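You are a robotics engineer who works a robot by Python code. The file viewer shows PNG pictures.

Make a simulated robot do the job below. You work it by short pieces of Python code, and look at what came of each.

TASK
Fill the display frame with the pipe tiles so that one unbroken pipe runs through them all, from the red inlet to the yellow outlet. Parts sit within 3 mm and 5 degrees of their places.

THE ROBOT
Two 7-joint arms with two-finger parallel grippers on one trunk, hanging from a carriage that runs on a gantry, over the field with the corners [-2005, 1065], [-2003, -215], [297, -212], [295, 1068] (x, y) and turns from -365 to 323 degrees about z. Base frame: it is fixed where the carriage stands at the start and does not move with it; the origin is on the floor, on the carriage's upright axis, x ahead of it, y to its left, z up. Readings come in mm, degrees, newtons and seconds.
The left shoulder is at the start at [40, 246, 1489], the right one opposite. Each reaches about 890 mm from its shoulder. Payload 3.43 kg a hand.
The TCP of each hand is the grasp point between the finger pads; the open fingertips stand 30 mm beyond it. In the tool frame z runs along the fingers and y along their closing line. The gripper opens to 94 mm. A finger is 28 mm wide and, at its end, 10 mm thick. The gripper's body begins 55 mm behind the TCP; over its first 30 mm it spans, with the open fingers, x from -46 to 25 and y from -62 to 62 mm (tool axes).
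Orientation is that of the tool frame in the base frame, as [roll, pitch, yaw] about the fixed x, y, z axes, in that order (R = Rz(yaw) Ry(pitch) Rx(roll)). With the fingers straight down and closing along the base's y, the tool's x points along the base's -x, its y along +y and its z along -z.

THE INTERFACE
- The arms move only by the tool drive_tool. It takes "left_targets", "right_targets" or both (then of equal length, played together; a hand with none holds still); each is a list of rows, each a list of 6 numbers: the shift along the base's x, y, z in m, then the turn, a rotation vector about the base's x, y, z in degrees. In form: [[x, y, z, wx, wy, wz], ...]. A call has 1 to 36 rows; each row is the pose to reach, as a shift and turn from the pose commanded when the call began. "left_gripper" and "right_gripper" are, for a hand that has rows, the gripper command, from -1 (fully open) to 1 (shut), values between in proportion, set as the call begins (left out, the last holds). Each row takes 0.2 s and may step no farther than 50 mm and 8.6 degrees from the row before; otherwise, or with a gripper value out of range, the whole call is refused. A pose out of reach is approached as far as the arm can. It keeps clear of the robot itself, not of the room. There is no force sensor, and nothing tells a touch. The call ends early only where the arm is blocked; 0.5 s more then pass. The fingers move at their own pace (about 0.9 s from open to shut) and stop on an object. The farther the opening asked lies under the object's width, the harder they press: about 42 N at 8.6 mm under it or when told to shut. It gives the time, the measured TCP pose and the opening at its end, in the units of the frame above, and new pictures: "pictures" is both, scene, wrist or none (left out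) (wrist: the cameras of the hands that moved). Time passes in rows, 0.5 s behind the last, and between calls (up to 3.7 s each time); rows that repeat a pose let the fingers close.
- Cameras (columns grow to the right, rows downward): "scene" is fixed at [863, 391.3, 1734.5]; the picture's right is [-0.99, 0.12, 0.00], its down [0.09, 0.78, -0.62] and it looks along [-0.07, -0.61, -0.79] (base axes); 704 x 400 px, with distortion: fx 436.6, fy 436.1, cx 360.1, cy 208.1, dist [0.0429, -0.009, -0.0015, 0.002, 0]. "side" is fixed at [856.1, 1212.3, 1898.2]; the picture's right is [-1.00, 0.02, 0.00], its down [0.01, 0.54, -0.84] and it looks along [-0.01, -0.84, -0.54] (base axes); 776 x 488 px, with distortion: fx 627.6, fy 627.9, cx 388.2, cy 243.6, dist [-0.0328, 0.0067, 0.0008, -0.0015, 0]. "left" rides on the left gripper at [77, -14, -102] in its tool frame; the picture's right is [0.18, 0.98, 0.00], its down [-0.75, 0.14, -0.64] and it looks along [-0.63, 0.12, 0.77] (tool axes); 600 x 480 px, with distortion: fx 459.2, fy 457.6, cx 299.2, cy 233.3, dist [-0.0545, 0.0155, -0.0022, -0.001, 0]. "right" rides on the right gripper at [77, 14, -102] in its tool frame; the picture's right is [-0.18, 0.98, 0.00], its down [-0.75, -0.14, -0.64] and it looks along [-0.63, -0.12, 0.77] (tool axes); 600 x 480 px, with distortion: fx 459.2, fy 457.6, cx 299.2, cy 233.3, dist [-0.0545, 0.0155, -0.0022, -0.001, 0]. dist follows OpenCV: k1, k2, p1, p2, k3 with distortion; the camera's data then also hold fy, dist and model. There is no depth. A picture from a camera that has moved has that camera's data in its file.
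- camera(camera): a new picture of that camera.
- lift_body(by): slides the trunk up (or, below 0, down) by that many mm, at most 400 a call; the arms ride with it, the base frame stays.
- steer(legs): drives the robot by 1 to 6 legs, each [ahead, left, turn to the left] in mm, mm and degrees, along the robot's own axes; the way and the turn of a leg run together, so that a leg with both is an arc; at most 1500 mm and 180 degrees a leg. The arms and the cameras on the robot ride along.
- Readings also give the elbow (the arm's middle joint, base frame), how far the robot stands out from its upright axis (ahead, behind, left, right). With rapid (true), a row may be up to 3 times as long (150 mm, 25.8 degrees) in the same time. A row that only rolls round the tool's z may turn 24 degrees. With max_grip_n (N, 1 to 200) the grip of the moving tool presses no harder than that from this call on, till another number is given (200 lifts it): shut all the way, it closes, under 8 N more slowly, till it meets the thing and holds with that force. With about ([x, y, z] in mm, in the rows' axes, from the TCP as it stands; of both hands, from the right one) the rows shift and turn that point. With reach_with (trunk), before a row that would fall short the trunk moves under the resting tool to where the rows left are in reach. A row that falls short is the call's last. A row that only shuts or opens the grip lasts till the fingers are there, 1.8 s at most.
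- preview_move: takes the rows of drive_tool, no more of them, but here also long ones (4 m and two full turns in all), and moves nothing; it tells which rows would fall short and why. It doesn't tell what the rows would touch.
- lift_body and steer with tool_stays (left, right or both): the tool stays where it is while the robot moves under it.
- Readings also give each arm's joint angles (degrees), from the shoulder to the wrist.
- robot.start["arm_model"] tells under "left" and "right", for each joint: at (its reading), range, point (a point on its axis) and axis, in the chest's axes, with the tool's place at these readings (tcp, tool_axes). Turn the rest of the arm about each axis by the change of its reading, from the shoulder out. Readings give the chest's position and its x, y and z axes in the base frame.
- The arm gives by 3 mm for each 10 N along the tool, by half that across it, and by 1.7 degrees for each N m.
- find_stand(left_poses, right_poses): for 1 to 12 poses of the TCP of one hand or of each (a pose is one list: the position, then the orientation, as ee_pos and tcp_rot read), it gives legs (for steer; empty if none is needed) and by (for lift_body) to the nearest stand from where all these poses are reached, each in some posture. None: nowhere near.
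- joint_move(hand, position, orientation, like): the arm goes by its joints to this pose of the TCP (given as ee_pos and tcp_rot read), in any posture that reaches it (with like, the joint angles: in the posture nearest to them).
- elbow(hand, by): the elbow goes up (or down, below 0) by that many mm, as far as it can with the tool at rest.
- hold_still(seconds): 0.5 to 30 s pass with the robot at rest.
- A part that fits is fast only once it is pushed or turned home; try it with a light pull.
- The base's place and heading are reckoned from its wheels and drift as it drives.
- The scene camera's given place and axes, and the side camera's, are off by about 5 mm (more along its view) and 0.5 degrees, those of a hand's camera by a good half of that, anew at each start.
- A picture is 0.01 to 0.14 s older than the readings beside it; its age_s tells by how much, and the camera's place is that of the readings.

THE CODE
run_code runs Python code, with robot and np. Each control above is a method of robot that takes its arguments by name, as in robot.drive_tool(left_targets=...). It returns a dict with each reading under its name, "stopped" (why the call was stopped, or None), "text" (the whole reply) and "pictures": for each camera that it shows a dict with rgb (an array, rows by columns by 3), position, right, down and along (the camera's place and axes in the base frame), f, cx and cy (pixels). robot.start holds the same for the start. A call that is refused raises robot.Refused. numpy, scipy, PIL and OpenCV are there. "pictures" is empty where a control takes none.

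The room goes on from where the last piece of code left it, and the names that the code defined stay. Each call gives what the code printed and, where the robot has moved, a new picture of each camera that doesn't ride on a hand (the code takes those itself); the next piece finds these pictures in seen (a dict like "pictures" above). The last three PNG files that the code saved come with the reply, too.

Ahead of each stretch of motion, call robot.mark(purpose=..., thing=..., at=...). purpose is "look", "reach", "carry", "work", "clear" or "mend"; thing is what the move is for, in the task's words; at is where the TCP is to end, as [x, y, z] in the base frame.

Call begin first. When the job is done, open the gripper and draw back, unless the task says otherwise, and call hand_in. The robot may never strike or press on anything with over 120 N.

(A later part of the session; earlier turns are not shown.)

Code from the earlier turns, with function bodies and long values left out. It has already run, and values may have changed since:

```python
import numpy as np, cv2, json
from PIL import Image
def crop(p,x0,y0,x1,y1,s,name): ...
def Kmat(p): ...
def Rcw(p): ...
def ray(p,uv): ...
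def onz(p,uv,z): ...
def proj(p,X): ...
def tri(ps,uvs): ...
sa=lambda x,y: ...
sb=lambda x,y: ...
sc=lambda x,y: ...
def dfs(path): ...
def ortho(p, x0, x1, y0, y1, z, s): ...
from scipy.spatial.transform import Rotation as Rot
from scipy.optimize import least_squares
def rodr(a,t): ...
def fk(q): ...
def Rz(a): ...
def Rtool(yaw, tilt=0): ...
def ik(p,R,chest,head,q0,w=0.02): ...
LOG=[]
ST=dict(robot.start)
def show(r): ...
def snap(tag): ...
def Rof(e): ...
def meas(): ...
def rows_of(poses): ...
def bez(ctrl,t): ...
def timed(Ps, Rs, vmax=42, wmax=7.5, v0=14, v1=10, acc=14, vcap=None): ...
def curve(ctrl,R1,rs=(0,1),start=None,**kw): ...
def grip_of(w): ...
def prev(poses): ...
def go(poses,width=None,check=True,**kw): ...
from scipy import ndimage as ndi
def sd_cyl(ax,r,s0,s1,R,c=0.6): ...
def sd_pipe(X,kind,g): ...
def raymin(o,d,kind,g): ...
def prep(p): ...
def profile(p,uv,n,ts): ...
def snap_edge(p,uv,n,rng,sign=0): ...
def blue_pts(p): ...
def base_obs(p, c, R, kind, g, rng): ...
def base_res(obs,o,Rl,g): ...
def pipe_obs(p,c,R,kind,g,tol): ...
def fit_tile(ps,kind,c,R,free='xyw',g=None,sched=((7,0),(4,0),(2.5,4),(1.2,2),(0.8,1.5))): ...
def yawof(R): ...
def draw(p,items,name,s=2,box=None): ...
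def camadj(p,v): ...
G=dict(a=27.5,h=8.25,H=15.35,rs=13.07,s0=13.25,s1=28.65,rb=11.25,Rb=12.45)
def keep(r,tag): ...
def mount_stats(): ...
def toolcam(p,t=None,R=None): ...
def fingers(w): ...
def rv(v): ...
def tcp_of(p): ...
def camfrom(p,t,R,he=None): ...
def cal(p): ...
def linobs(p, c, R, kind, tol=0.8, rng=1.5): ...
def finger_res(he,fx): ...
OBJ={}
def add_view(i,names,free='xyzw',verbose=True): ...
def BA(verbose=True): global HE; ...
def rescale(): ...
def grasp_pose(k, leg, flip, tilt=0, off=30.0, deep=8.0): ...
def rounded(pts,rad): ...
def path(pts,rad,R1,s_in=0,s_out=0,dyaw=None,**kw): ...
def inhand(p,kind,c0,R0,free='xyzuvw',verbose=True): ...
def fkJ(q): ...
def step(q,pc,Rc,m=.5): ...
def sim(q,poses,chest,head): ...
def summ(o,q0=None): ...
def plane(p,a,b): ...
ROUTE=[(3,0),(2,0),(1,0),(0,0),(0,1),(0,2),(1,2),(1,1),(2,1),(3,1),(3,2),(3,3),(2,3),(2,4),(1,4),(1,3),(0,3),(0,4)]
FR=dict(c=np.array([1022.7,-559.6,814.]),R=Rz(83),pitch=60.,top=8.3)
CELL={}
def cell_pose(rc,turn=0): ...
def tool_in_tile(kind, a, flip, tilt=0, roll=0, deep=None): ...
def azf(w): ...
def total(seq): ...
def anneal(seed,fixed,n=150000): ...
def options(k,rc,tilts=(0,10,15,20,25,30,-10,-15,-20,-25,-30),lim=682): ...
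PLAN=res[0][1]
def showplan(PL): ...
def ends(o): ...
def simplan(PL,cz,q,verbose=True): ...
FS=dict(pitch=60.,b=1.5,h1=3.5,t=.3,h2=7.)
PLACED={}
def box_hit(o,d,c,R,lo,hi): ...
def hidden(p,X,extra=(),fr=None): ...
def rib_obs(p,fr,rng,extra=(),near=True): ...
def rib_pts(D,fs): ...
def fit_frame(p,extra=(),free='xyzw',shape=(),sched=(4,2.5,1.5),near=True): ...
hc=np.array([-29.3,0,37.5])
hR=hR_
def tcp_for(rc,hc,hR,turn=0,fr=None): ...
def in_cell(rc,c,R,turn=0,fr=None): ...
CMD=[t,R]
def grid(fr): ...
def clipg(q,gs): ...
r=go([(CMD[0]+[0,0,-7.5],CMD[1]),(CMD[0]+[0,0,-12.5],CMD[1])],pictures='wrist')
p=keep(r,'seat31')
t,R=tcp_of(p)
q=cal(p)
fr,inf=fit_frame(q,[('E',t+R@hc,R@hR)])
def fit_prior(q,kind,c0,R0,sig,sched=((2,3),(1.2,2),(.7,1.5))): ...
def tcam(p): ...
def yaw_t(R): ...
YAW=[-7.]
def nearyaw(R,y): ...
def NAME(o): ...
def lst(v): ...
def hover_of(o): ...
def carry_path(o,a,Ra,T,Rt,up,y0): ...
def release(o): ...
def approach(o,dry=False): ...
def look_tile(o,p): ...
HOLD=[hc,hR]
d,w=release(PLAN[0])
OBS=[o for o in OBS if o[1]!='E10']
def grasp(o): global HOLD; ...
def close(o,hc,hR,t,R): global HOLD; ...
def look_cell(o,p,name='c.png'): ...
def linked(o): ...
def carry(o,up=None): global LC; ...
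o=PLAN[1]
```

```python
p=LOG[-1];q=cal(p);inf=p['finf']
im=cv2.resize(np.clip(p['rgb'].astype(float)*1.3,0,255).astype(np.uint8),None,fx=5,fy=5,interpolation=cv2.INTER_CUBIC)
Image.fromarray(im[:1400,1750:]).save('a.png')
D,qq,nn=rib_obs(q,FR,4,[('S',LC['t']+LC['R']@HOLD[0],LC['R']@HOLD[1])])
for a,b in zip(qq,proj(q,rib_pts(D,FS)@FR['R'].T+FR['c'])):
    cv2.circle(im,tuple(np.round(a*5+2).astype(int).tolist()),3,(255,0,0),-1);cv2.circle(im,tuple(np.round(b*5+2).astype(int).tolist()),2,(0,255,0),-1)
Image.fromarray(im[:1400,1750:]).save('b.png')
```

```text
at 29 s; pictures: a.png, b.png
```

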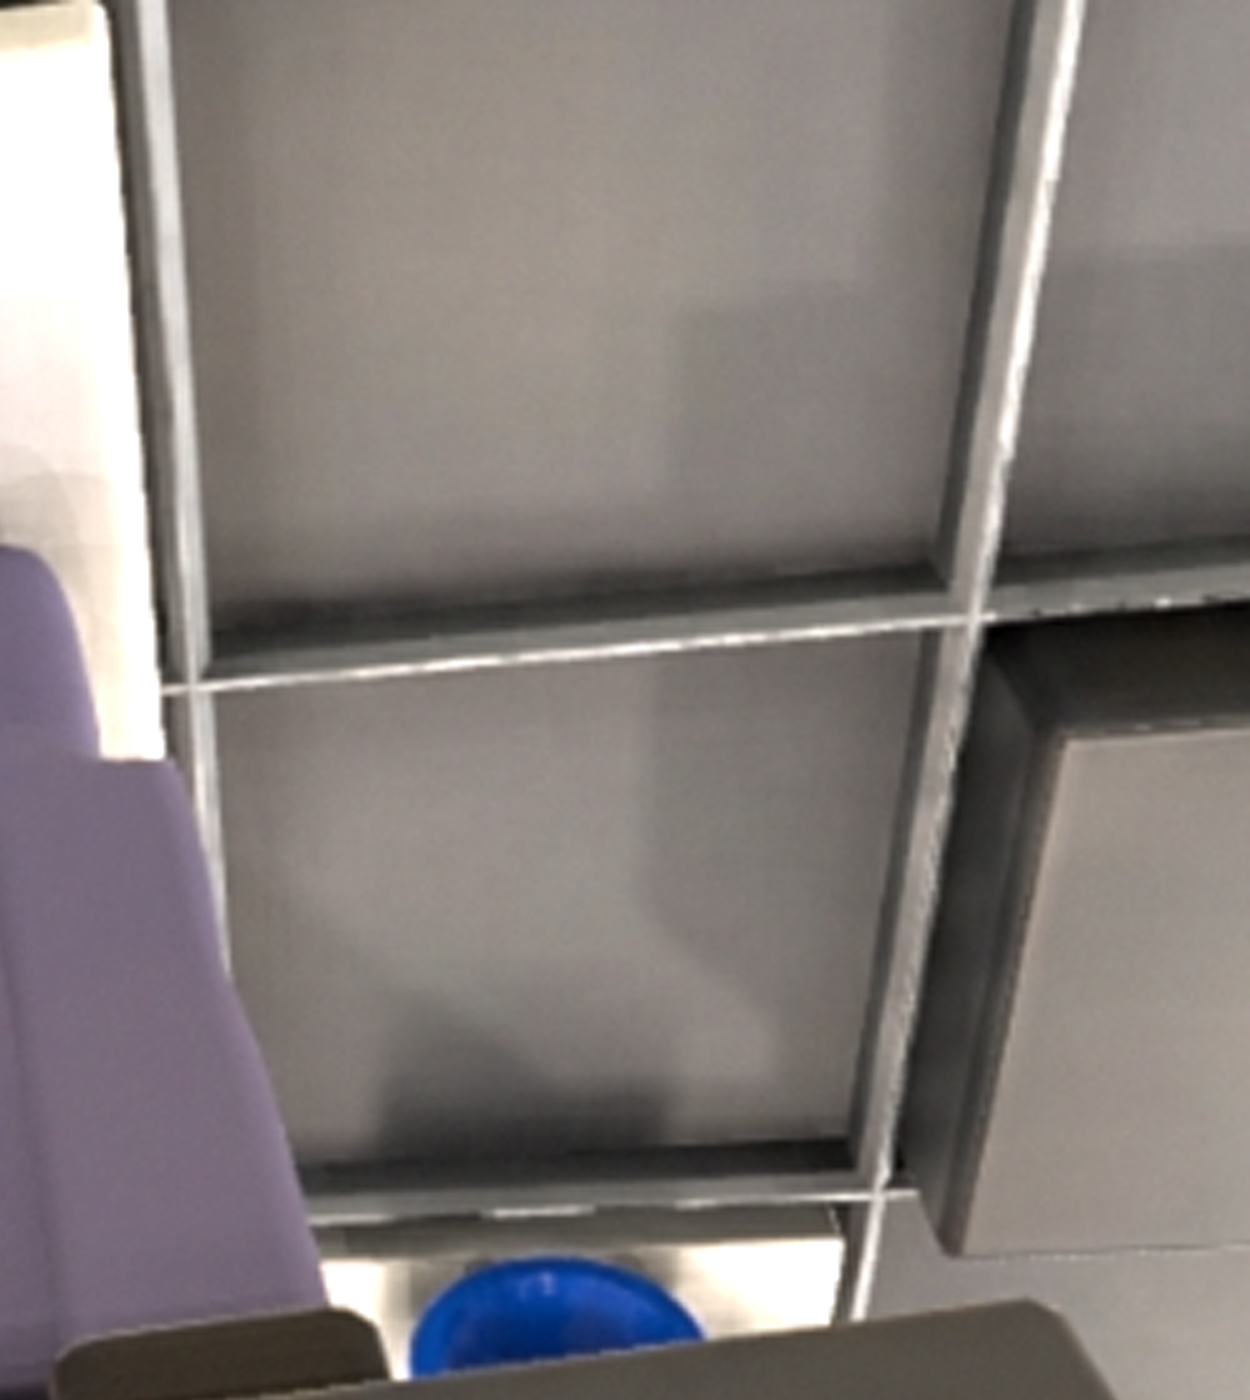

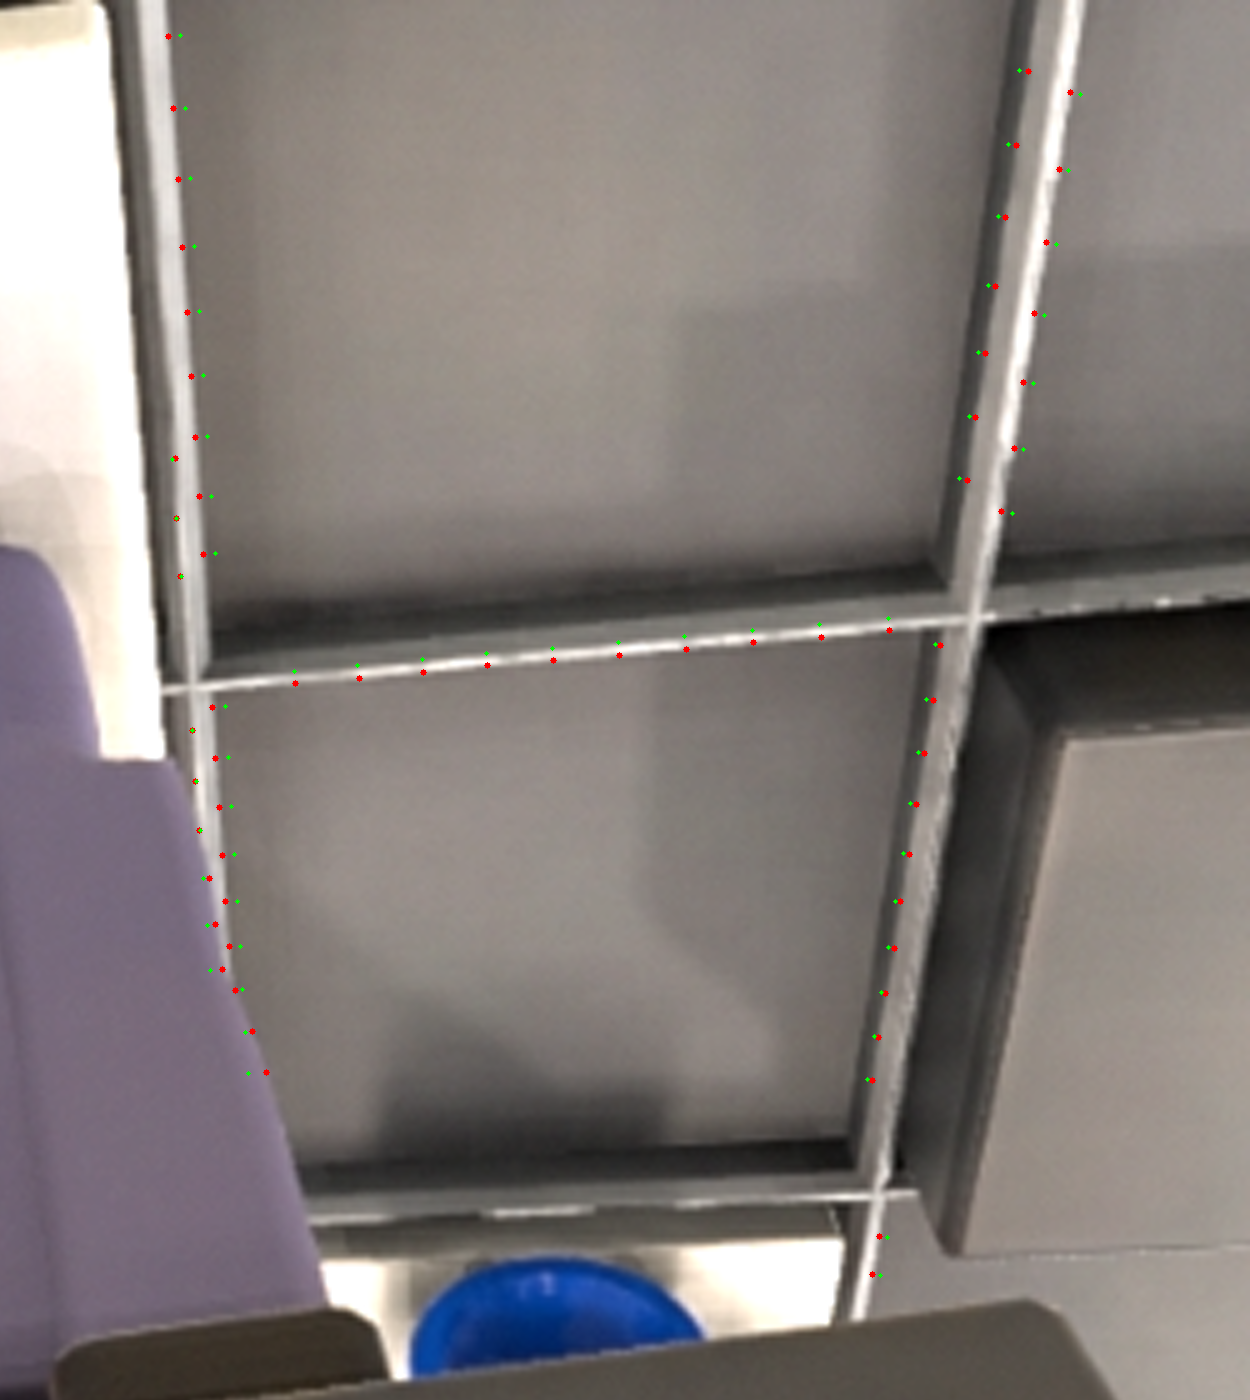

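```python
def finger_mask(w):
    q=camfrom(LOG[0],np.zeros(3),np.eye(3));m=np.zeros((480,600),np.uint8)
    for s in(-1,1):
        for (y0,y1,z0,z1) in((.3,10,0,30.2),(-.6,17.5,-30,8),(-.6,22,-50,-10)):
            X=np.array([[x,s*(w/2+y),z] for x in(-14,14) for y in(y0,y1) for z in(z0,z1)])
            cv2.fillConvexPoly(m,cv2.convexHull(np.round(proj(q,X)).astype(np.int32)),1)
    return m>0
_prep0=prep
def prep(p):
    if 'geo' in p:return
    for k in('blue','bp','bd'):p.pop(k,None)
    _prep0(p);p['occ']=p['occ']|ndi.binary_dilation(finger_mask(p['width']),iterations=3);p['geo']=1
def rib_pts(D,fs):
    v=D[:,4].astype(int);u=D[:,1]*fs['pitch']+D[:,3]*np.array([fs['t'],fs['b'],-fs['b'],-fs['b']])[v];w=D[:,2]*fs['pitch'];z=np.array([fs['h2'],fs['h1'],0,fs['h1']])[v]
    return np.c_[np.where(D[:,0]==0,u,w),np.where(D[:,0]==0,w,u),z]
def rib_obs(p,fr,rng,extra=(),near=0):
    prep(p);o=fr['R'].T@(p['position']-fr['c']);pt=FS['pitch'];out=[]
    if 'bd' not in p:p['bd']=ndi.binary_dilation(p['blue'],iterations=4)|p['occ']
    for ax,lines,segs in((0,np.arange(5)-2,np.arange(5)-2),(1,np.arange(6)-2.5,np.arange(4)-1.5)):
        for l in lines:
            off=l*pt-o[ax];sg=np.sign(off);tn=abs(off)/o[2]
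            for side in(1,-1):
                if side==-1 and (not near or tn<.2):continue
                if side==1:v=0 if FS['t']+FS['h2']*tn>FS['b']+FS['h1']*tn else 1
                else:v=near
                al=np.concatenate([s_+np.linspace(-.4,.4,13) for s_ in segs]);n=len(al)
                D=np.c_[np.full(n,ax),np.full(n,l),al,np.full(n,sg),np.full(n,v)]
                X=rib_pts(D,FS)@fr['R'].T+fr['c'];e=fr['R'][:,1-ax]
                cam=(X-p['position'])@Rcw(p).T;ok=(cam[:,2]>50)&(np.abs(cam[:,0])<.75*cam[:,2])&(np.abs(cam[:,1])<.6*cam[:,2])
                if not ok.any():continue
                D,X=D[ok],X[ok];uv=proj(p,X);ok=(uv[:,0]>4)&(uv[:,0]<595)&(uv[:,1]>4)&(uv[:,1]<475)&~hidden(p,X,extra,fr)
                D,X,uv=D[ok],X[ok],uv[ok];iu=np.round(uv).astype(int);ok=~p['bd'][iu[:,1],iu[:,0]];D,X,uv=D[ok],X[ok],uv[ok]
                if not len(D):continue
                t=proj(p,X+e)-uv;t/=np.linalg.norm(t,axis=1,keepdims=True);nn=np.c_[t[:,1],-t[:,0]]
                nn*=np.sign(((proj(p,X+fr['R'][:,ax]*sg*side)-uv)*nn).sum(1))[:,None]
                q,st=snap_edge(p,uv,nn,rng if side==1 else min(rng,1.5),sign=-1);ok=st>(12 if side==1 else 8)
                out.append((D[ok],q[ok],nn[ok]))
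    return [np.vstack([a[i] for a in out]) for i in range(3)] if out else [np.zeros((0,5)),np.zeros((0,2)),np.zeros((0,2))]
def fit_frame(p,extra=(),sched=(4.5,2.5,1.5),sig=(1.5,1.5,1,.15,.15,.2),near=0):
    x=np.zeros(6);sig=np.array(sig);o=p['position']+p['along']*170
    def un(x):Q=rv(x[3:]);return dict(FR,c=o+Q@(FR['c']-o)+x[:3],R=Q@FR['R'])
    for j,rng in enumerate(sched):
        D,q,nn=rib_obs(p,un(x),rng,extra,near if j==len(sched)-1 else 0);L=rib_pts(D,FS)
        def f(x):
            fr=un(x);e=((proj(p,L@fr['R'].T+fr['c'])-q)*nn).sum(1) if len(L) else np.zeros(0)
            return np.r_[np.sign(e)*np.sqrt(.6*(np.sqrt(.09+e*e)-.3)),x/sig*.8]
        s=least_squares(f,x);x=s.x
    return un(x),dict(D=D,q=q,nn=nn,res=s.fun[:len(D)],n=len(D),rms=float(np.sqrt(np.mean(s.fun[:len(D)]**2))) if len(D) else 9,x=x)
def rib_draw(q,fr,inf,name,s=3):
    im=cv2.resize(q['rgb'],None,fx=s,fy=s,interpolation=cv2.INTER_CUBIC)
    for a,b in zip(inf['q'],proj(q,rib_pts(inf['D'],FS)@fr['R'].T+fr['c'])):
        cv2.circle(im,tuple(np.round((a+.5)*s-.5).astype(int).tolist()),2,(255,0,0),-1);cv2.circle(im,tuple(np.round((b+.5)*s-.5).astype(int).tolist()),1,(0,255,0),-1)
    Image.fromarray(im[:330*s]).save(name)
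print([(i,p['tag']) for i,p in enumerate(LOG)][9:])
for i in(9,10,11,len(LOG)-1):
    p=LOG[i];q=cal(p);t,R=tcp_of(p);H_=[hc,hR] if i<12 else HOLD;p['ex']=[('E',t+R@H_[0],R@H_[1])]
    pl=dict(PLACED)
    if i<12:PLACED.clear()
    fr,inf=fit_frame(q,p['ex'],near=3);PLACED.update(pl)
    print(i,np.round(inf['x'],2),inf['n'],round(inf['rms'],2),[(v,int((inf['D'][:,4]==v).sum()),round(inf['res'][inf['D'][:,4]==v].mean(),2)) for v in range(4) if (inf['D'][:,4]==v).any()])
    if i==9:rib_draw(q,fr,inf,'b.png')
rib_draw(q,fr,inf,'a.png');print(in_cell((1,0),*p['ex'][0][1:],0,fr))
```

```text
[(9, 'hov31'), (10, 'low31'), (11, 'seat31'), (12, 'open31'), (13, 'hovS4'), (14, 'atS4'), (15, 'gripS4'), (16, 'hov10')]
9 [ 0.27 -0.04 -0.03 -0.   -0.03  0.02] 188 0.41 [(0, 105, np.float64(0.24)), (1, 19, np.float64(0.02)), (3, 64, np.float64(0.54))]
10 [-0.5  -0.16  0.59  0.02  0.07  0.15] 69 0.34 [(0, 48, np.float64(0.02)), (1, 9, np.float64(-0.15)), (3, 12, np.float64(0.25))]
11 [ 0.48  0.67  0.62 -0.02  0.01 -0.03] 39 0.16 [(0, 29, np.float64(-0.0)), (1, 9, np.float64(-0.03)), (3, 1, np.float64(0.79))]
16 [ 1.03  0.34  1.1   0.02 -0.02 -0.05] 60 0.22 [(0, 33, np.float64(0.08)), (3, 27, np.float64(0.17))]
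(array([-0.94496509,  0.25963637, 26.71098168]), array([-0.08418693, -0.24060147, -0.18989947]))
at 29 s; pictures: b.png, a.png
```

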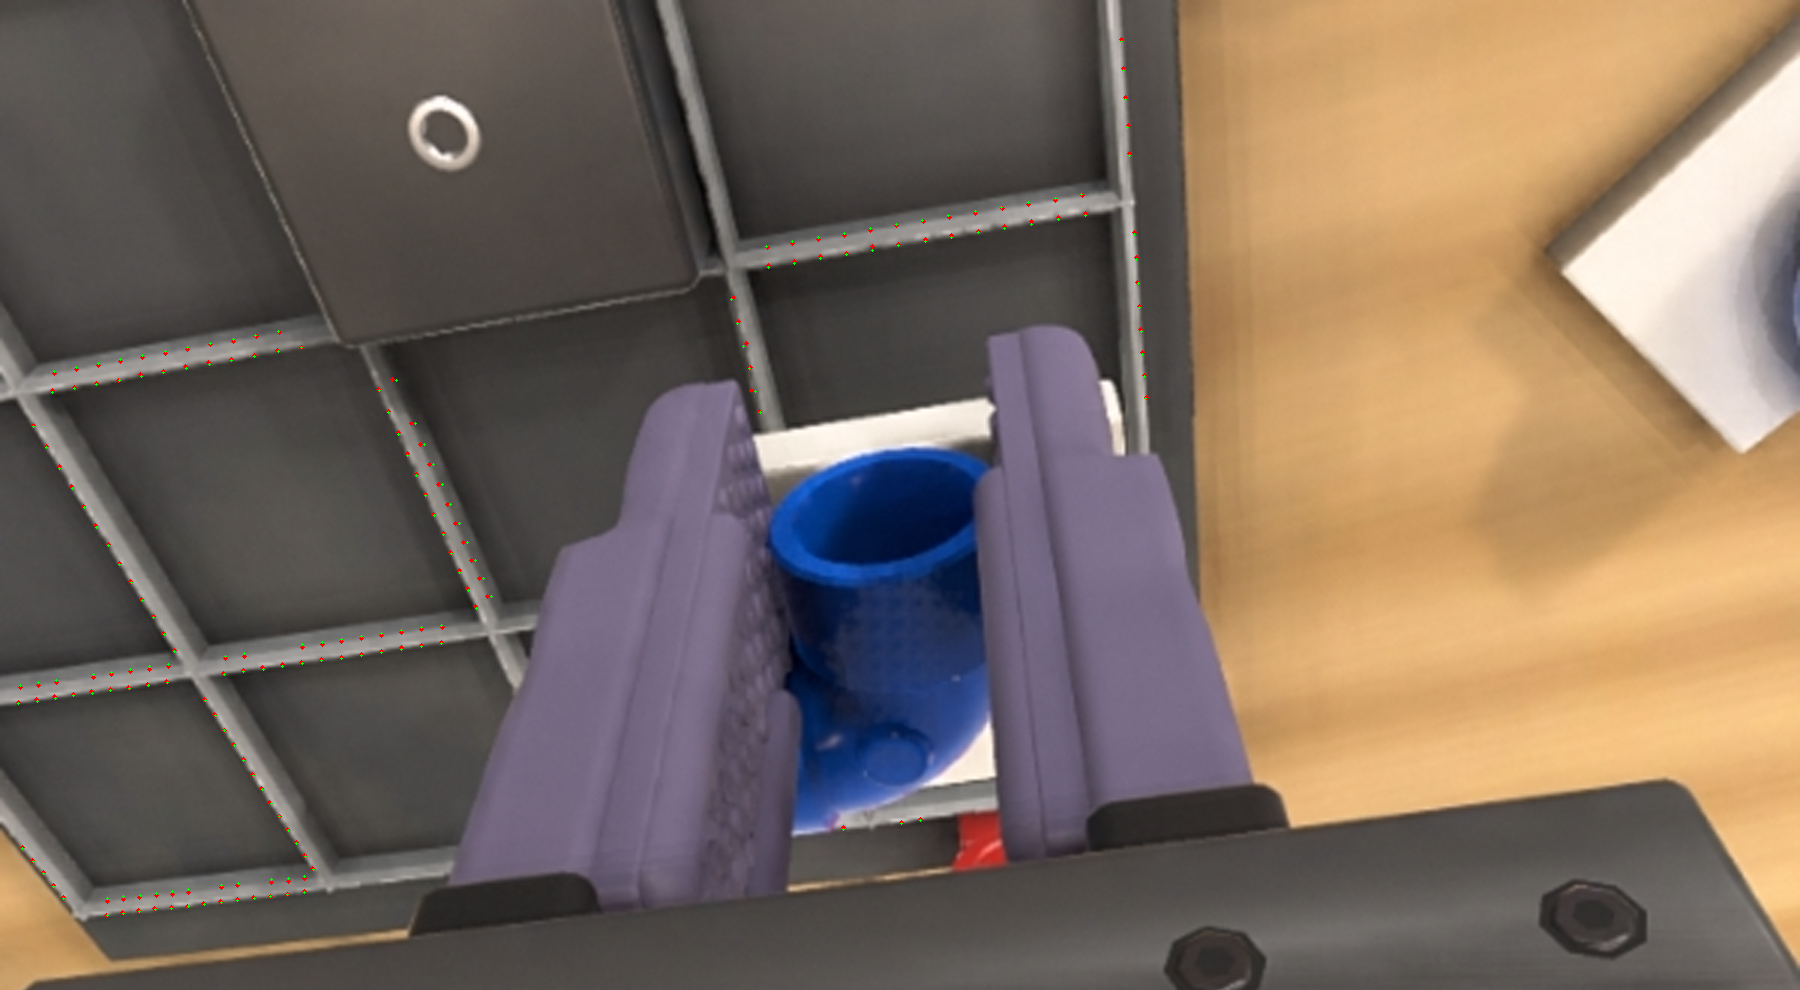

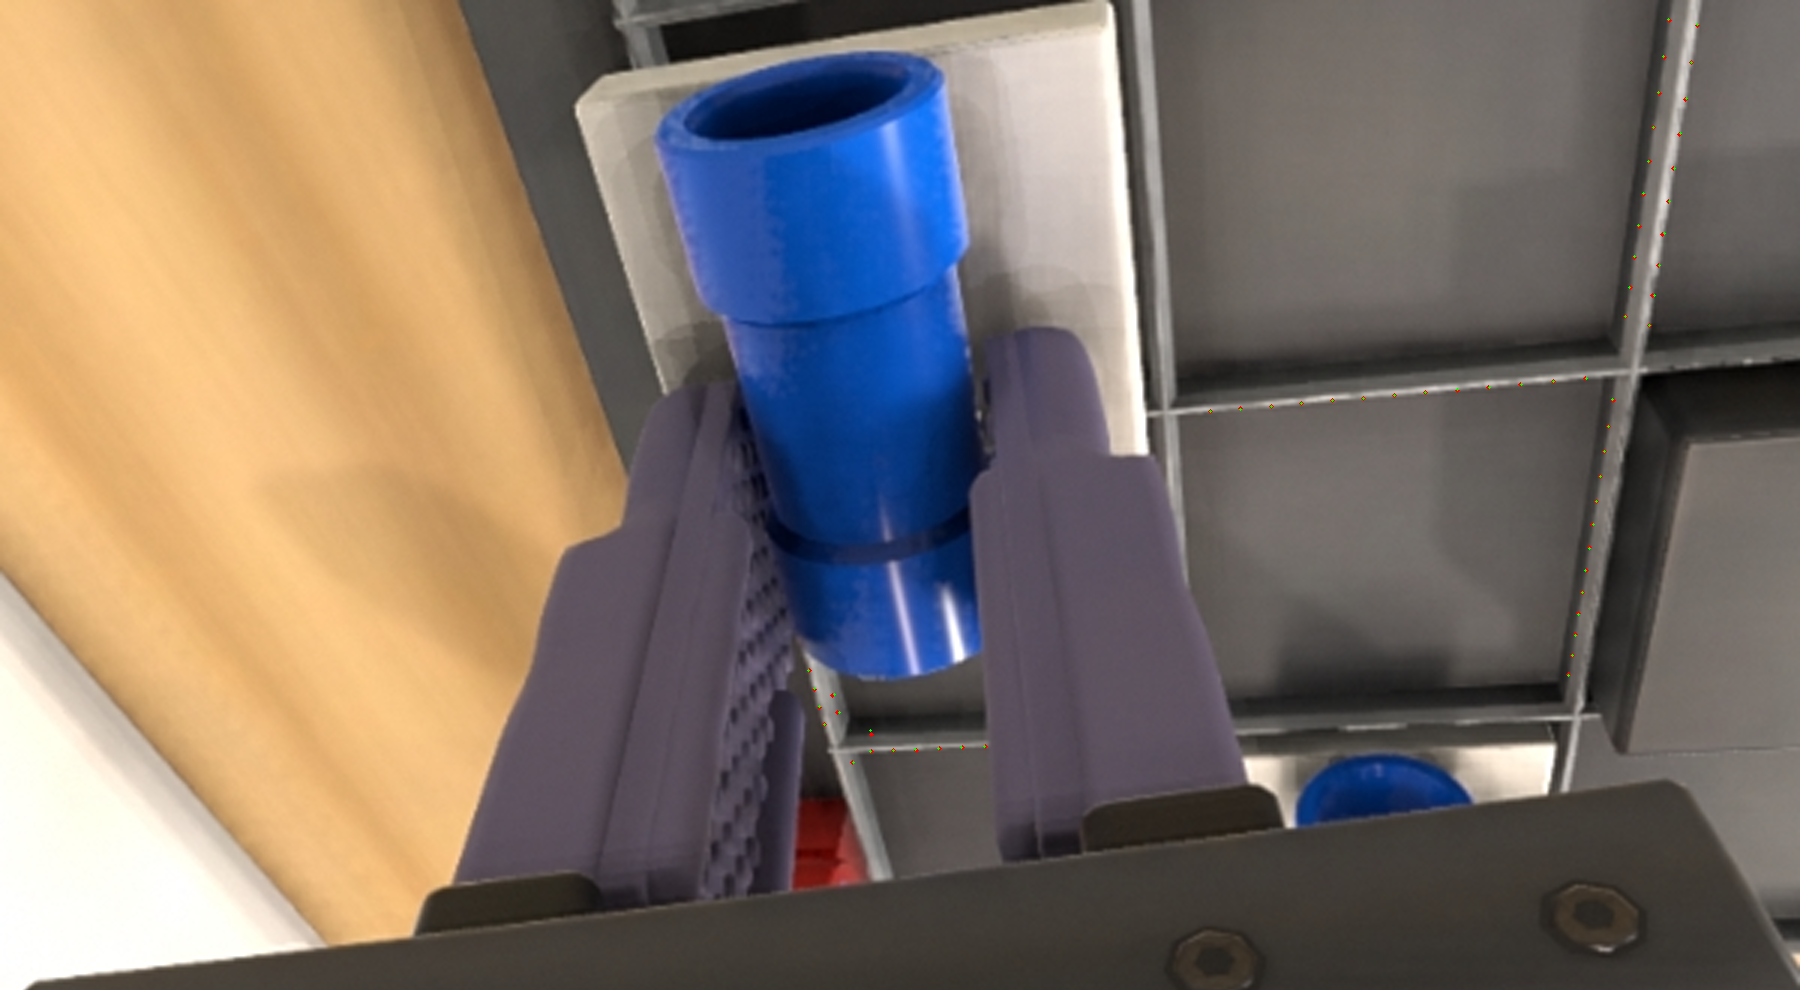

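```python
FS['h1']=4.0;FR['c']=FR['c']+[.2,.1,.5]
def prep(p):
    if p.get('geo')==2:return
    for k in('blue','bp','bd'):p.pop(k,None)
    _prep0(p);vv,uu=np.mgrid[:480,:600];body=vv>(325-(uu-20)*0.1215)
    p['occ']=ndi.binary_dilation(finger_mask(p['width'])|body,iterations=3);p['occ'][:3]=p['occ'][-3:]=True;p['occ'][:,:3]=p['occ'][:,-3:]=True;p['geo']=2
def lower(o,up,tag='low',**kw):
    global LC
    T,Rt=tcp_for(o['cell'],*HOLD,o['turn'],LC['fr']);CMD[:]=LC['t'],LC['R'];h=LC['d'][2]
    tgt=T+[0,0,up]
    if h-up<16: ps=[(T+[0,0,up+(h-up)*.38],Rt),(tgt,Rt)]
    else: ps=curve([T+[0,0,h-2],T+[0,0,h-4],T+[0,0,h-8],tgt],Rt,rs=(0,.5),vmax=16,v0=6,v1=5,acc=7)
    r=go(ps,pictures='wrist')
    if not r:return False
    LC=look_cell(o,keep(r,tag+'%d%d'%o['cell']));return not r['stopped']
o=PLAN[1];LC=look_cell(o,LOG[-1])
if LC['rms']<.4 and lower(o,10.5):
    if np.abs(LC['d'][:2]).max()<1.5 and LC['rms']<.4: lower(o,-1.2,'seat')
```

```text
in cell [-1.12  0.28 26.89] [-0.08 -0.26 -0.24] | frame [0.9 0.4 0.4] 82.07 34 0.19 | slip [ 0.1  0.2 -0.5  0.3  0.1  0.2] 159 0.15 | act-cmd [ 0.6 -0.7  1.9]
rows 2 err [ 0.2  0.9 -2.1] [-0.3 -0.   0.4]
stopped None | t 29.9 | right_ee_pos [1133.8 -584.6  871.5] | right_tcp_rot [-172.    -0.6  -97.5] | right_width 25.1 | right_joint angles [  75.8   83.5 -128.5   28.9  -46.9   39.1   28.1] | right_elbow [ 824.9 -463.9 1210.4] | robot x, y, heading [ 295.8 -205.4   54.6] | chest position [ 291.8 -208.6 1246.6] | 
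in cell [0.54 0.48 8.63] [-0.05  0.32  0.33] | frame [0.9 0.2 0.1] 82.11 31 0.12 | slip [ 0.1  0.2 -0.4  0.2  0.1  0. ] 151 0.15 | act-cmd [-0.5  0.7 -2.2]
rows 2 err [1.5 0.4 0.8] [ 0.3 -0.1 -0.3]
stopped None | t 30.8 | right_ee_pos [1135.1 -585.2  862.5] | right_tcp_rot [-172.     0.   -98.1] | right_width 25.1 | right_joint angles [  72.4   83.2 -128.3   29.3  -42.8   40.7   32.2] | right_elbow [ 823.5 -467.5 1205.5] | robot x, y, heading [ 295.8 -205.4   54.6] | chest position [ 293.9 -209.7 1245. ] | 
in cell [ 0.29 -0.53  0.36] [-0.08 -0.22 -0.28] | frame [ 0.4 -0.1 -0.3] 82.11 28 0.12 | slip [-0.   0.1 -0.3 -0.   0.1 -0.1] 170 0.18 | act-cmd [ 0.1 -0.3  1.2]
at 31 s; pictures: scene, side, c.png
```

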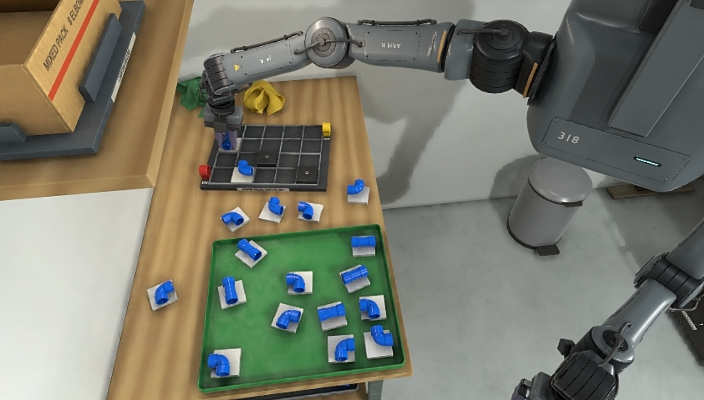

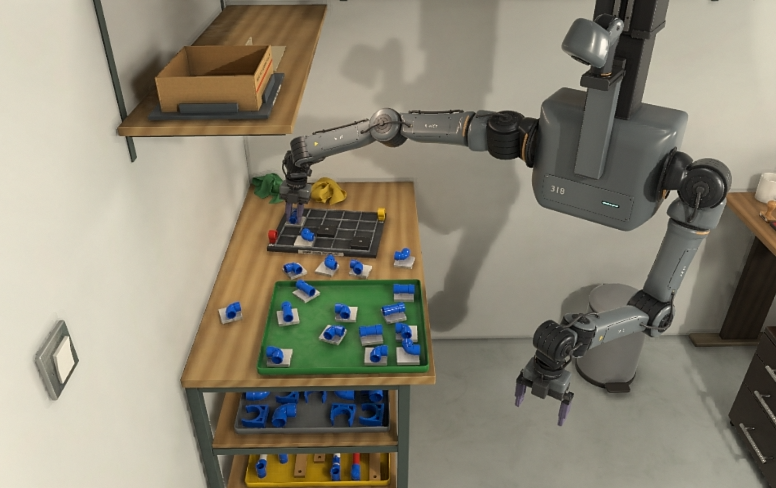

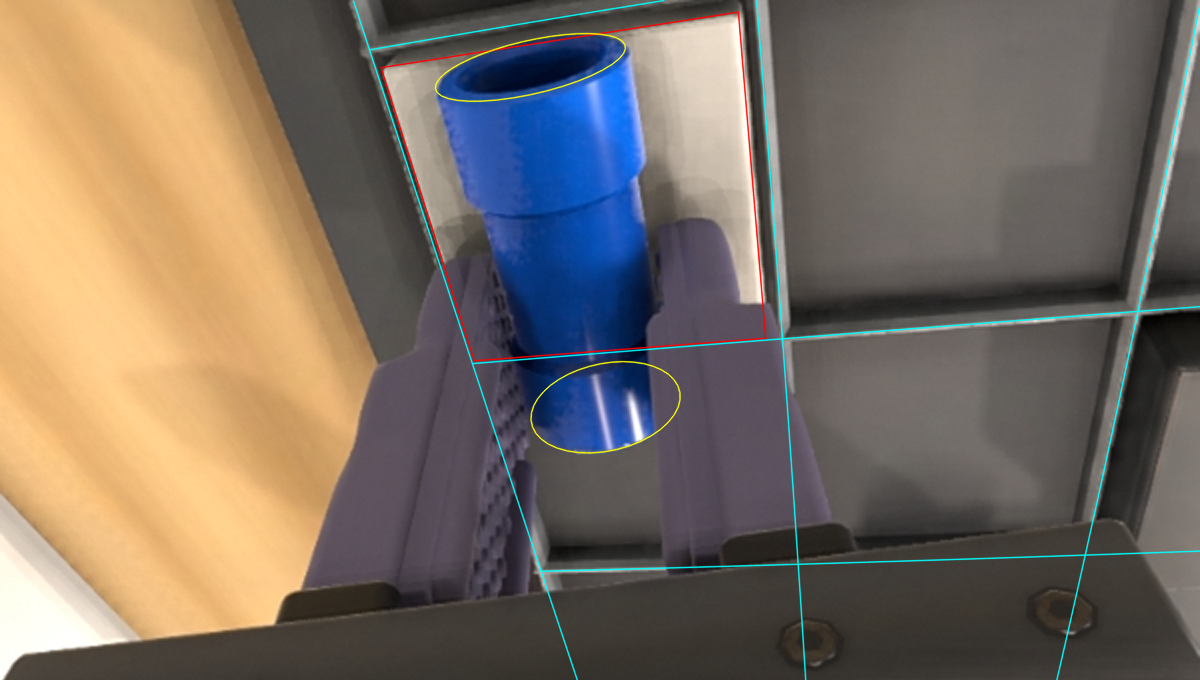

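```python
def tool_in_tile(kind,a,flip,tilt=0,roll=0,deep=None):
    Rt=Rz(a+(0 if flip else 180))@rodr([1,0,0],np.radians(roll))@Rtool(0,tilt)
    off=13. if kind=='S' else 30.7/np.cos(np.radians(tilt))
    if deep is None:deep=8.-abs(roll)/8+(abs(tilt)/10 if (tilt>0)!=(flip>0) else 0)
    return Rz(a)@np.array([off,0,0])+[0,0,G['H']]-Rt[:,2]*(30-deep),Rt
def hover_of(o):
    (a,Ra),_=ends(o);look=Rz(yaw_t(Ra))@np.array([1.,0,0]);back=16 if (o['tile'][0]=='E' and o['flip'] and o['tilt']==0) else 0
    return a-Ra[:,2]*46-look*back,Ra
def approach(o,dry=False):
    h,Ra=hover_of(o);(a,_),(b,Rb)=ends(o);y0=nearyaw(Ra,o['y0'])
    z=CMD[1][:,2];l0=CMD[0]-z*(55/-z[2]);mid=h-Ra[:,2]*((l0[2]+2-h[2])/-Ra[2,2])
    ps=path([l0,mid,h],[(30,60),(60,16)],Ra,s_in=34,s_out=10,dyaw=y0-nearyaw(CMD[1],YAW[0]))
    cp=carry_path(o,a,Ra,b,Rb,0,y0);allp=ps+[(a,Ra)]+cp
    if len(allp)>36:allp=ps[1:-1:2]+[ps[-1],(a,Ra)]+cp[1:-1:2]+[cp[-1]]
    t=prev(allp[:36]);print('whole:',t)
    if dry or 'every row' not in t:return False
    robot.mark(purpose='reach',thing=NAME(o),at=lst(a))
    r=go(ps,pictures='wrist',check=False);YAW[0]=y0
    return look_tile(o,keep(r,'hov'+o['tile']))
def rebase(t,R):
    # take over the measured place; the measured turn only when it is clearly off
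    CMD[0]=np.array(t)
    if np.degrees(Rot.from_matrix(R@CMD[1].T).magnitude())>.7:CMD[1]=Rot.from_matrix([R,CMD[1]]).mean().as_matrix()
def look_tile(o,p):
    k=o['tile'];q=cal(p);c,R,_=OBJ[k]
    c2,R2,inf=fit_tile([q],k[0],c,R,free='xyw',sched=((8,0),(5,0),(3,4)))
    c2,R2,x,n,rms=fit_prior(q,k[0],c2,R2,[5,5,1.5,.3,.3,5])
    print(k,'seen',np.round(c2,1),round(yawof(R2),1),'moved',np.round(c2-c,1),n,round(rms,2))
    draw(q,[(k[0],c2,R2)],'b.png',2,(0,0,600,340))
    if n<70 or rms>.28:print('POOR FIT');return False
    OBJ[k][0],OBJ[k][1]=c2,Rz(yawof(R2));t,R=tcp_of(p);print('act-cmd',np.round(t-CMD[0],1));rebase(t,R)
    return True
def carry_path(o,a,Ra,T,Rt,up,y0):
    save=list(CMD);CMD[:]=a,Ra
    top=T+[0,0,max(60,up+24)];l0=a+[0,0,T[2]+58-a[2]];v=top[2]-T[2]-up
    ps=path([l0,top,T+[0,0,up]],[(33,70),(70,min(30,v-9))],Rt,s_in=44,s_out=max(0,v-10)+4,dyaw=nearyaw(Rt,o['y1'])-y0)
    CMD[:]=save;return ps
def lower(o,up,tag='low',**kw):
    global LC
    rebase(LC['t'],LC['R']);T,Rt=tcp_for(o['cell'],*HOLD,o['turn'],LC['fr']);h=LC['d'][2]
    if np.abs(LC['w']).max()<.7: Rt=CMD[1];T=CMD[0]-LC['fr']['R']@LC['d']
    else: CMD[1]=LC['R']
    tgt=T+[0,0,up]
    if h-up<20: ps=[(T+[0,0,up+(h-up)*.42],Rt),(tgt,Rt)]
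    else: ps=curve([T+[0,0,h-2],T+[0,0,h-4],T+[0,0,h-8],tgt],Rt,rs=(0,.5),vmax=16,v0=6,v1=5,acc=7)
    r=go(ps,pictures='wrist')
    if not r:return False
    LC=look_cell(o,keep(r,tag+'%d%d'%o['cell']));return not r['stopped']
def release(o):
    robot.mark(purpose='clear',thing=NAME(o),at=lst(CMD[0]-CMD[1][:,2]*45))
    r=go([tuple(CMD)],width=41,pictures='wrist',check=False);p=keep(r,'open%d%d'%o['cell']);q=cal(p);t,R=tcp_of(p)
    kind=o['tile'][0];c,Rr,x,n,rms=fit_prior(q,kind,t+R@HOLD[0],R@HOLD[1],[1.5,1.5,1.5,1,1,2])
    fr,inf=fit_frame(q,[(kind,c,Rr)]);d,w=in_cell(o['cell'],c,Rr,o['turn'],fr)
    print('released: in cell',np.round(d,2),np.round(w,2),'n',n,round(rms,2),'frame',np.round(inf['x'][:3],1),inf['n'],round(inf['rms'],2))
    PLACED[o['cell']]=(kind,FR['c']+FR['R']@(d+[(o['cell'][0]-1.5)*60,(o['cell'][1]-2)*60,G['h']]),FR['R']@Rz(CELL[o['cell']][1]+o['turn']+w[2]))
    draw(q,[(kind,c,Rr)]+clipg(q,grid(fr)),'a.png',2,(0,0,600,340));rebase(t,R)
    return np.abs(d[:2]).max()<2 and abs(d[2])<2 and np.abs(w).max()<2.5
def go(poses,width=None,check=True,**kw):
    if check:
        t=prev(poses)
        if 'every row is in reach' not in t: print('NOT MOVED:',t);return None
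    if width is not None: kw['right_gripper']=grip_of(width)
    r=robot.drive_tool(right_targets=rows_of(poses),**kw);ST.update(r)
    CMD[0],CMD[1]=np.array(poses[-1][0],float),poses[-1][1]
    m=meas();print(' > rows',len(poses),'t',r['t'],'pos',r['right_ee_pos'],'err',np.round(m[0]-CMD[0],1),np.round(Rot.from_matrix(m[1]@CMD[1].T).as_rotvec(degrees=True),1),'w',r['right_width'],'q',[round(v) for v in r['right_joint angles']])
    if r['stopped'] or 'short' in r['text']: print(r['text'])
    return r
if release(PLAN[1]): approach(PLAN[2])
```

```text
> rows 1 t 31.3 pos [1133.7, -585.2, 863.1] err [0.1 0.4 1.4] [ 0.3 -0.2 -0.3] w 41.1 q [72, 83, -128, 29, -42, 41, 33]
released: in cell [ 0.44 -0.58  0.36] [ 0.13 -0.5  -0.06] n 260 0.16 frame [-0.3 -0.2  0.7] 30 0.18
whole: every row is in reach
 > rows 10 t 33.8 pos [1104.4, -320.0, 889.7] err [ 1.8 -2.  -3.8] [ 0.   0.1 -0.2] w 41.1 q [90, 76, -112, 53, -72, 13, -1]
E1 seen [1110.2 -334.2  808.6] 34.6 moved [-0.8 -4.2 -1.4] 206 0.1
act-cmd [ 0.6 -2.  -3.4]
at 34 s; pictures: scene, side, a.png, b.png
```

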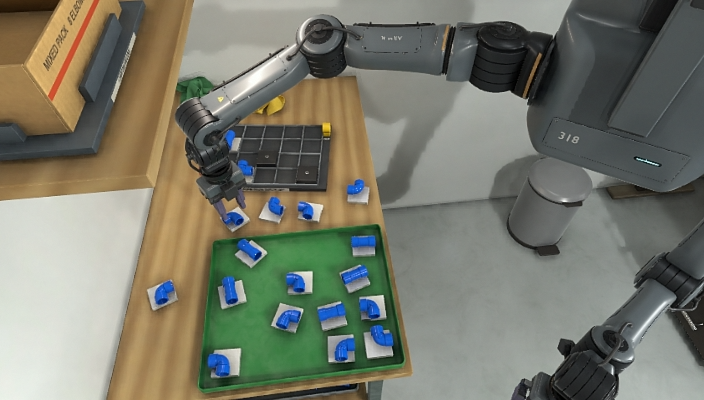

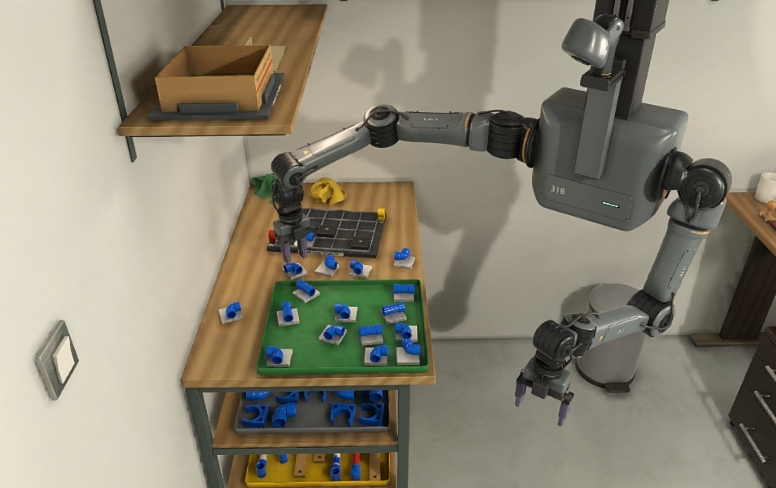

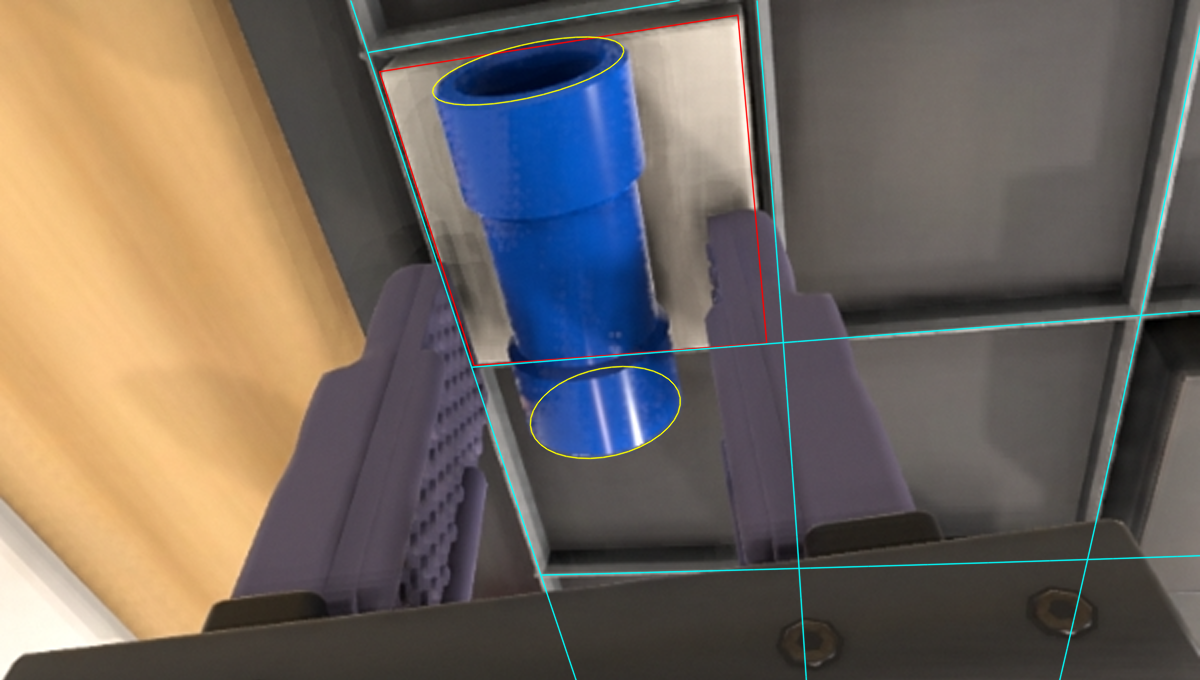

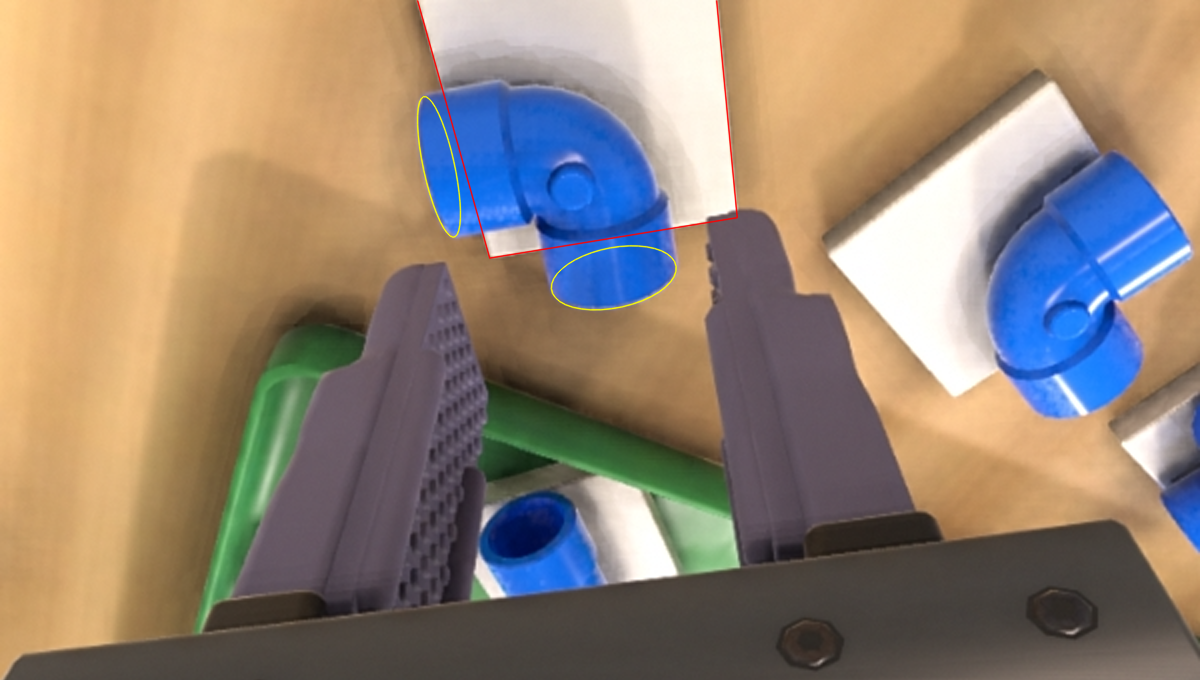

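```python
for k in('E2','E3','E4','E5'):OBJ[k][0]=OBJ[k][0]+[-.5,-3,-1]
def peek(p,names):
    q=cal(p)
    for k in names:
        if k not in OBJ:continue
        c,R,_=OBJ[k];cam=Rcw(q)@(c-q['position'])
        if cam[2]<50 or abs(cam[0])>.62*cam[2] or not -.5*cam[2]<cam[1]<.15*cam[2]:continue
        try:
            c2,R2,inf=fit_tile([q],k[0],c,R,free='xyw',sched=((6,0),(4,0),(2.5,3)))
            c2,R2,x,n,rms=fit_prior(q,k[0],c2,R2,[5,5,.7,.2,.2,5])
        except Exception as e:continue
        if n>130 and rms<.2 and np.linalg.norm(c2-c)<9:
            print('  also',k,np.round(c2,1),round(yawof(R2),1),'moved',np.round(c2-c,1),n,round(rms,2));OBJ[k][0],OBJ[k][1]=c2,Rz(yawof(R2))
peek(LOG[-1],['E2']);peek(LOG[13],['S1','S3'])
def good(): return LC['rms']<.4 and LC['n']>=20 and np.abs(LC['slip']).max()<1.2
o=PLAN[2]
if grasp(o) and carry(o) and good():
    if np.abs(LC['d'][:2]).max()<3: lower(o,-1.0,'seat')
```

```text
also E2 [1012.8 -343.7  808.6] 158.6 moved [-0.7  2.3 -0.4] 136 0.14
  also S1 [1064.6 -218.6  813.1] 134.1 moved [-0.9 -0.1  0.2] 180 0.15
  also S3 [1104.2 -113.5  813.6] 102.8 moved [ 0.3 -0.2  0.7] 135 0.11
 > rows 3 t 34.8 pos [1092.5, -307.0, 848.2] err [-0.3  2.   2.1] [-0.1  0.2 -0.2] w 41.1 q [83, 75, -111, 56, -66, 14, 5]
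tool off in tile (along sleeve, across, up) [1.71 0.19 1.49] moved [-0.4  0.2 -0.2 -0.1  0.1  0.2] 173 0.12 act-cmd [-1.6  1.5  1.3]
 > rows 1 t 35.5 pos [1092.6, -307.3, 848.1] err [-0.2  1.7  2. ] [-0.1  0.2 -0.2] w 25.9 q [83, 75, -111, 56, -66, 14, 5]
held [32.04 -0.26 38.88] vs expected [-0.42 -0.28 -0.07 -0.07  0.07 -0.27] 148 0.11
 > rows 11 t 38.1 pos [1045.1, -588.5, 888.9] err [ 2.1 -0.5  0.1] [-0.   0.2 -0.1] w 25.9 q [72, 101, -104, 53, -66, 21, -71]
in cell [-0.12 -0.78 25.33] [ 0.17  0.06 -0.03] | frame [0.4 0.2 0.3] 82.02 90 0.16 | slip [ 0.4  0.1 -0.5  0.1  0.  -0.4] 140 0.18 | act-cmd [ 1.2 -0.1 -0.3]
 > rows 3 t 39.2 pos [1044.3, -587.9, 862.8] err [ 0.8 -0.1  0.6] [-0.   0.2 -0.2] w 25.9 q [72, 99, -110, 53, -60, 24, -67]
in cell [ 0.61 -0.4   0.55] [ 0.07  0.16 -0.09] | frame [ 0.4 -0.7 -0.7] 81.97 73 0.21 | slip [-0.1 -0.1  0.  -0.1  0.2 -0.4] 166 0.24 | act-cmd [ 0.5 -0.4  0.4]
at 39 s; pictures: scene, side, b.png, c.png
```

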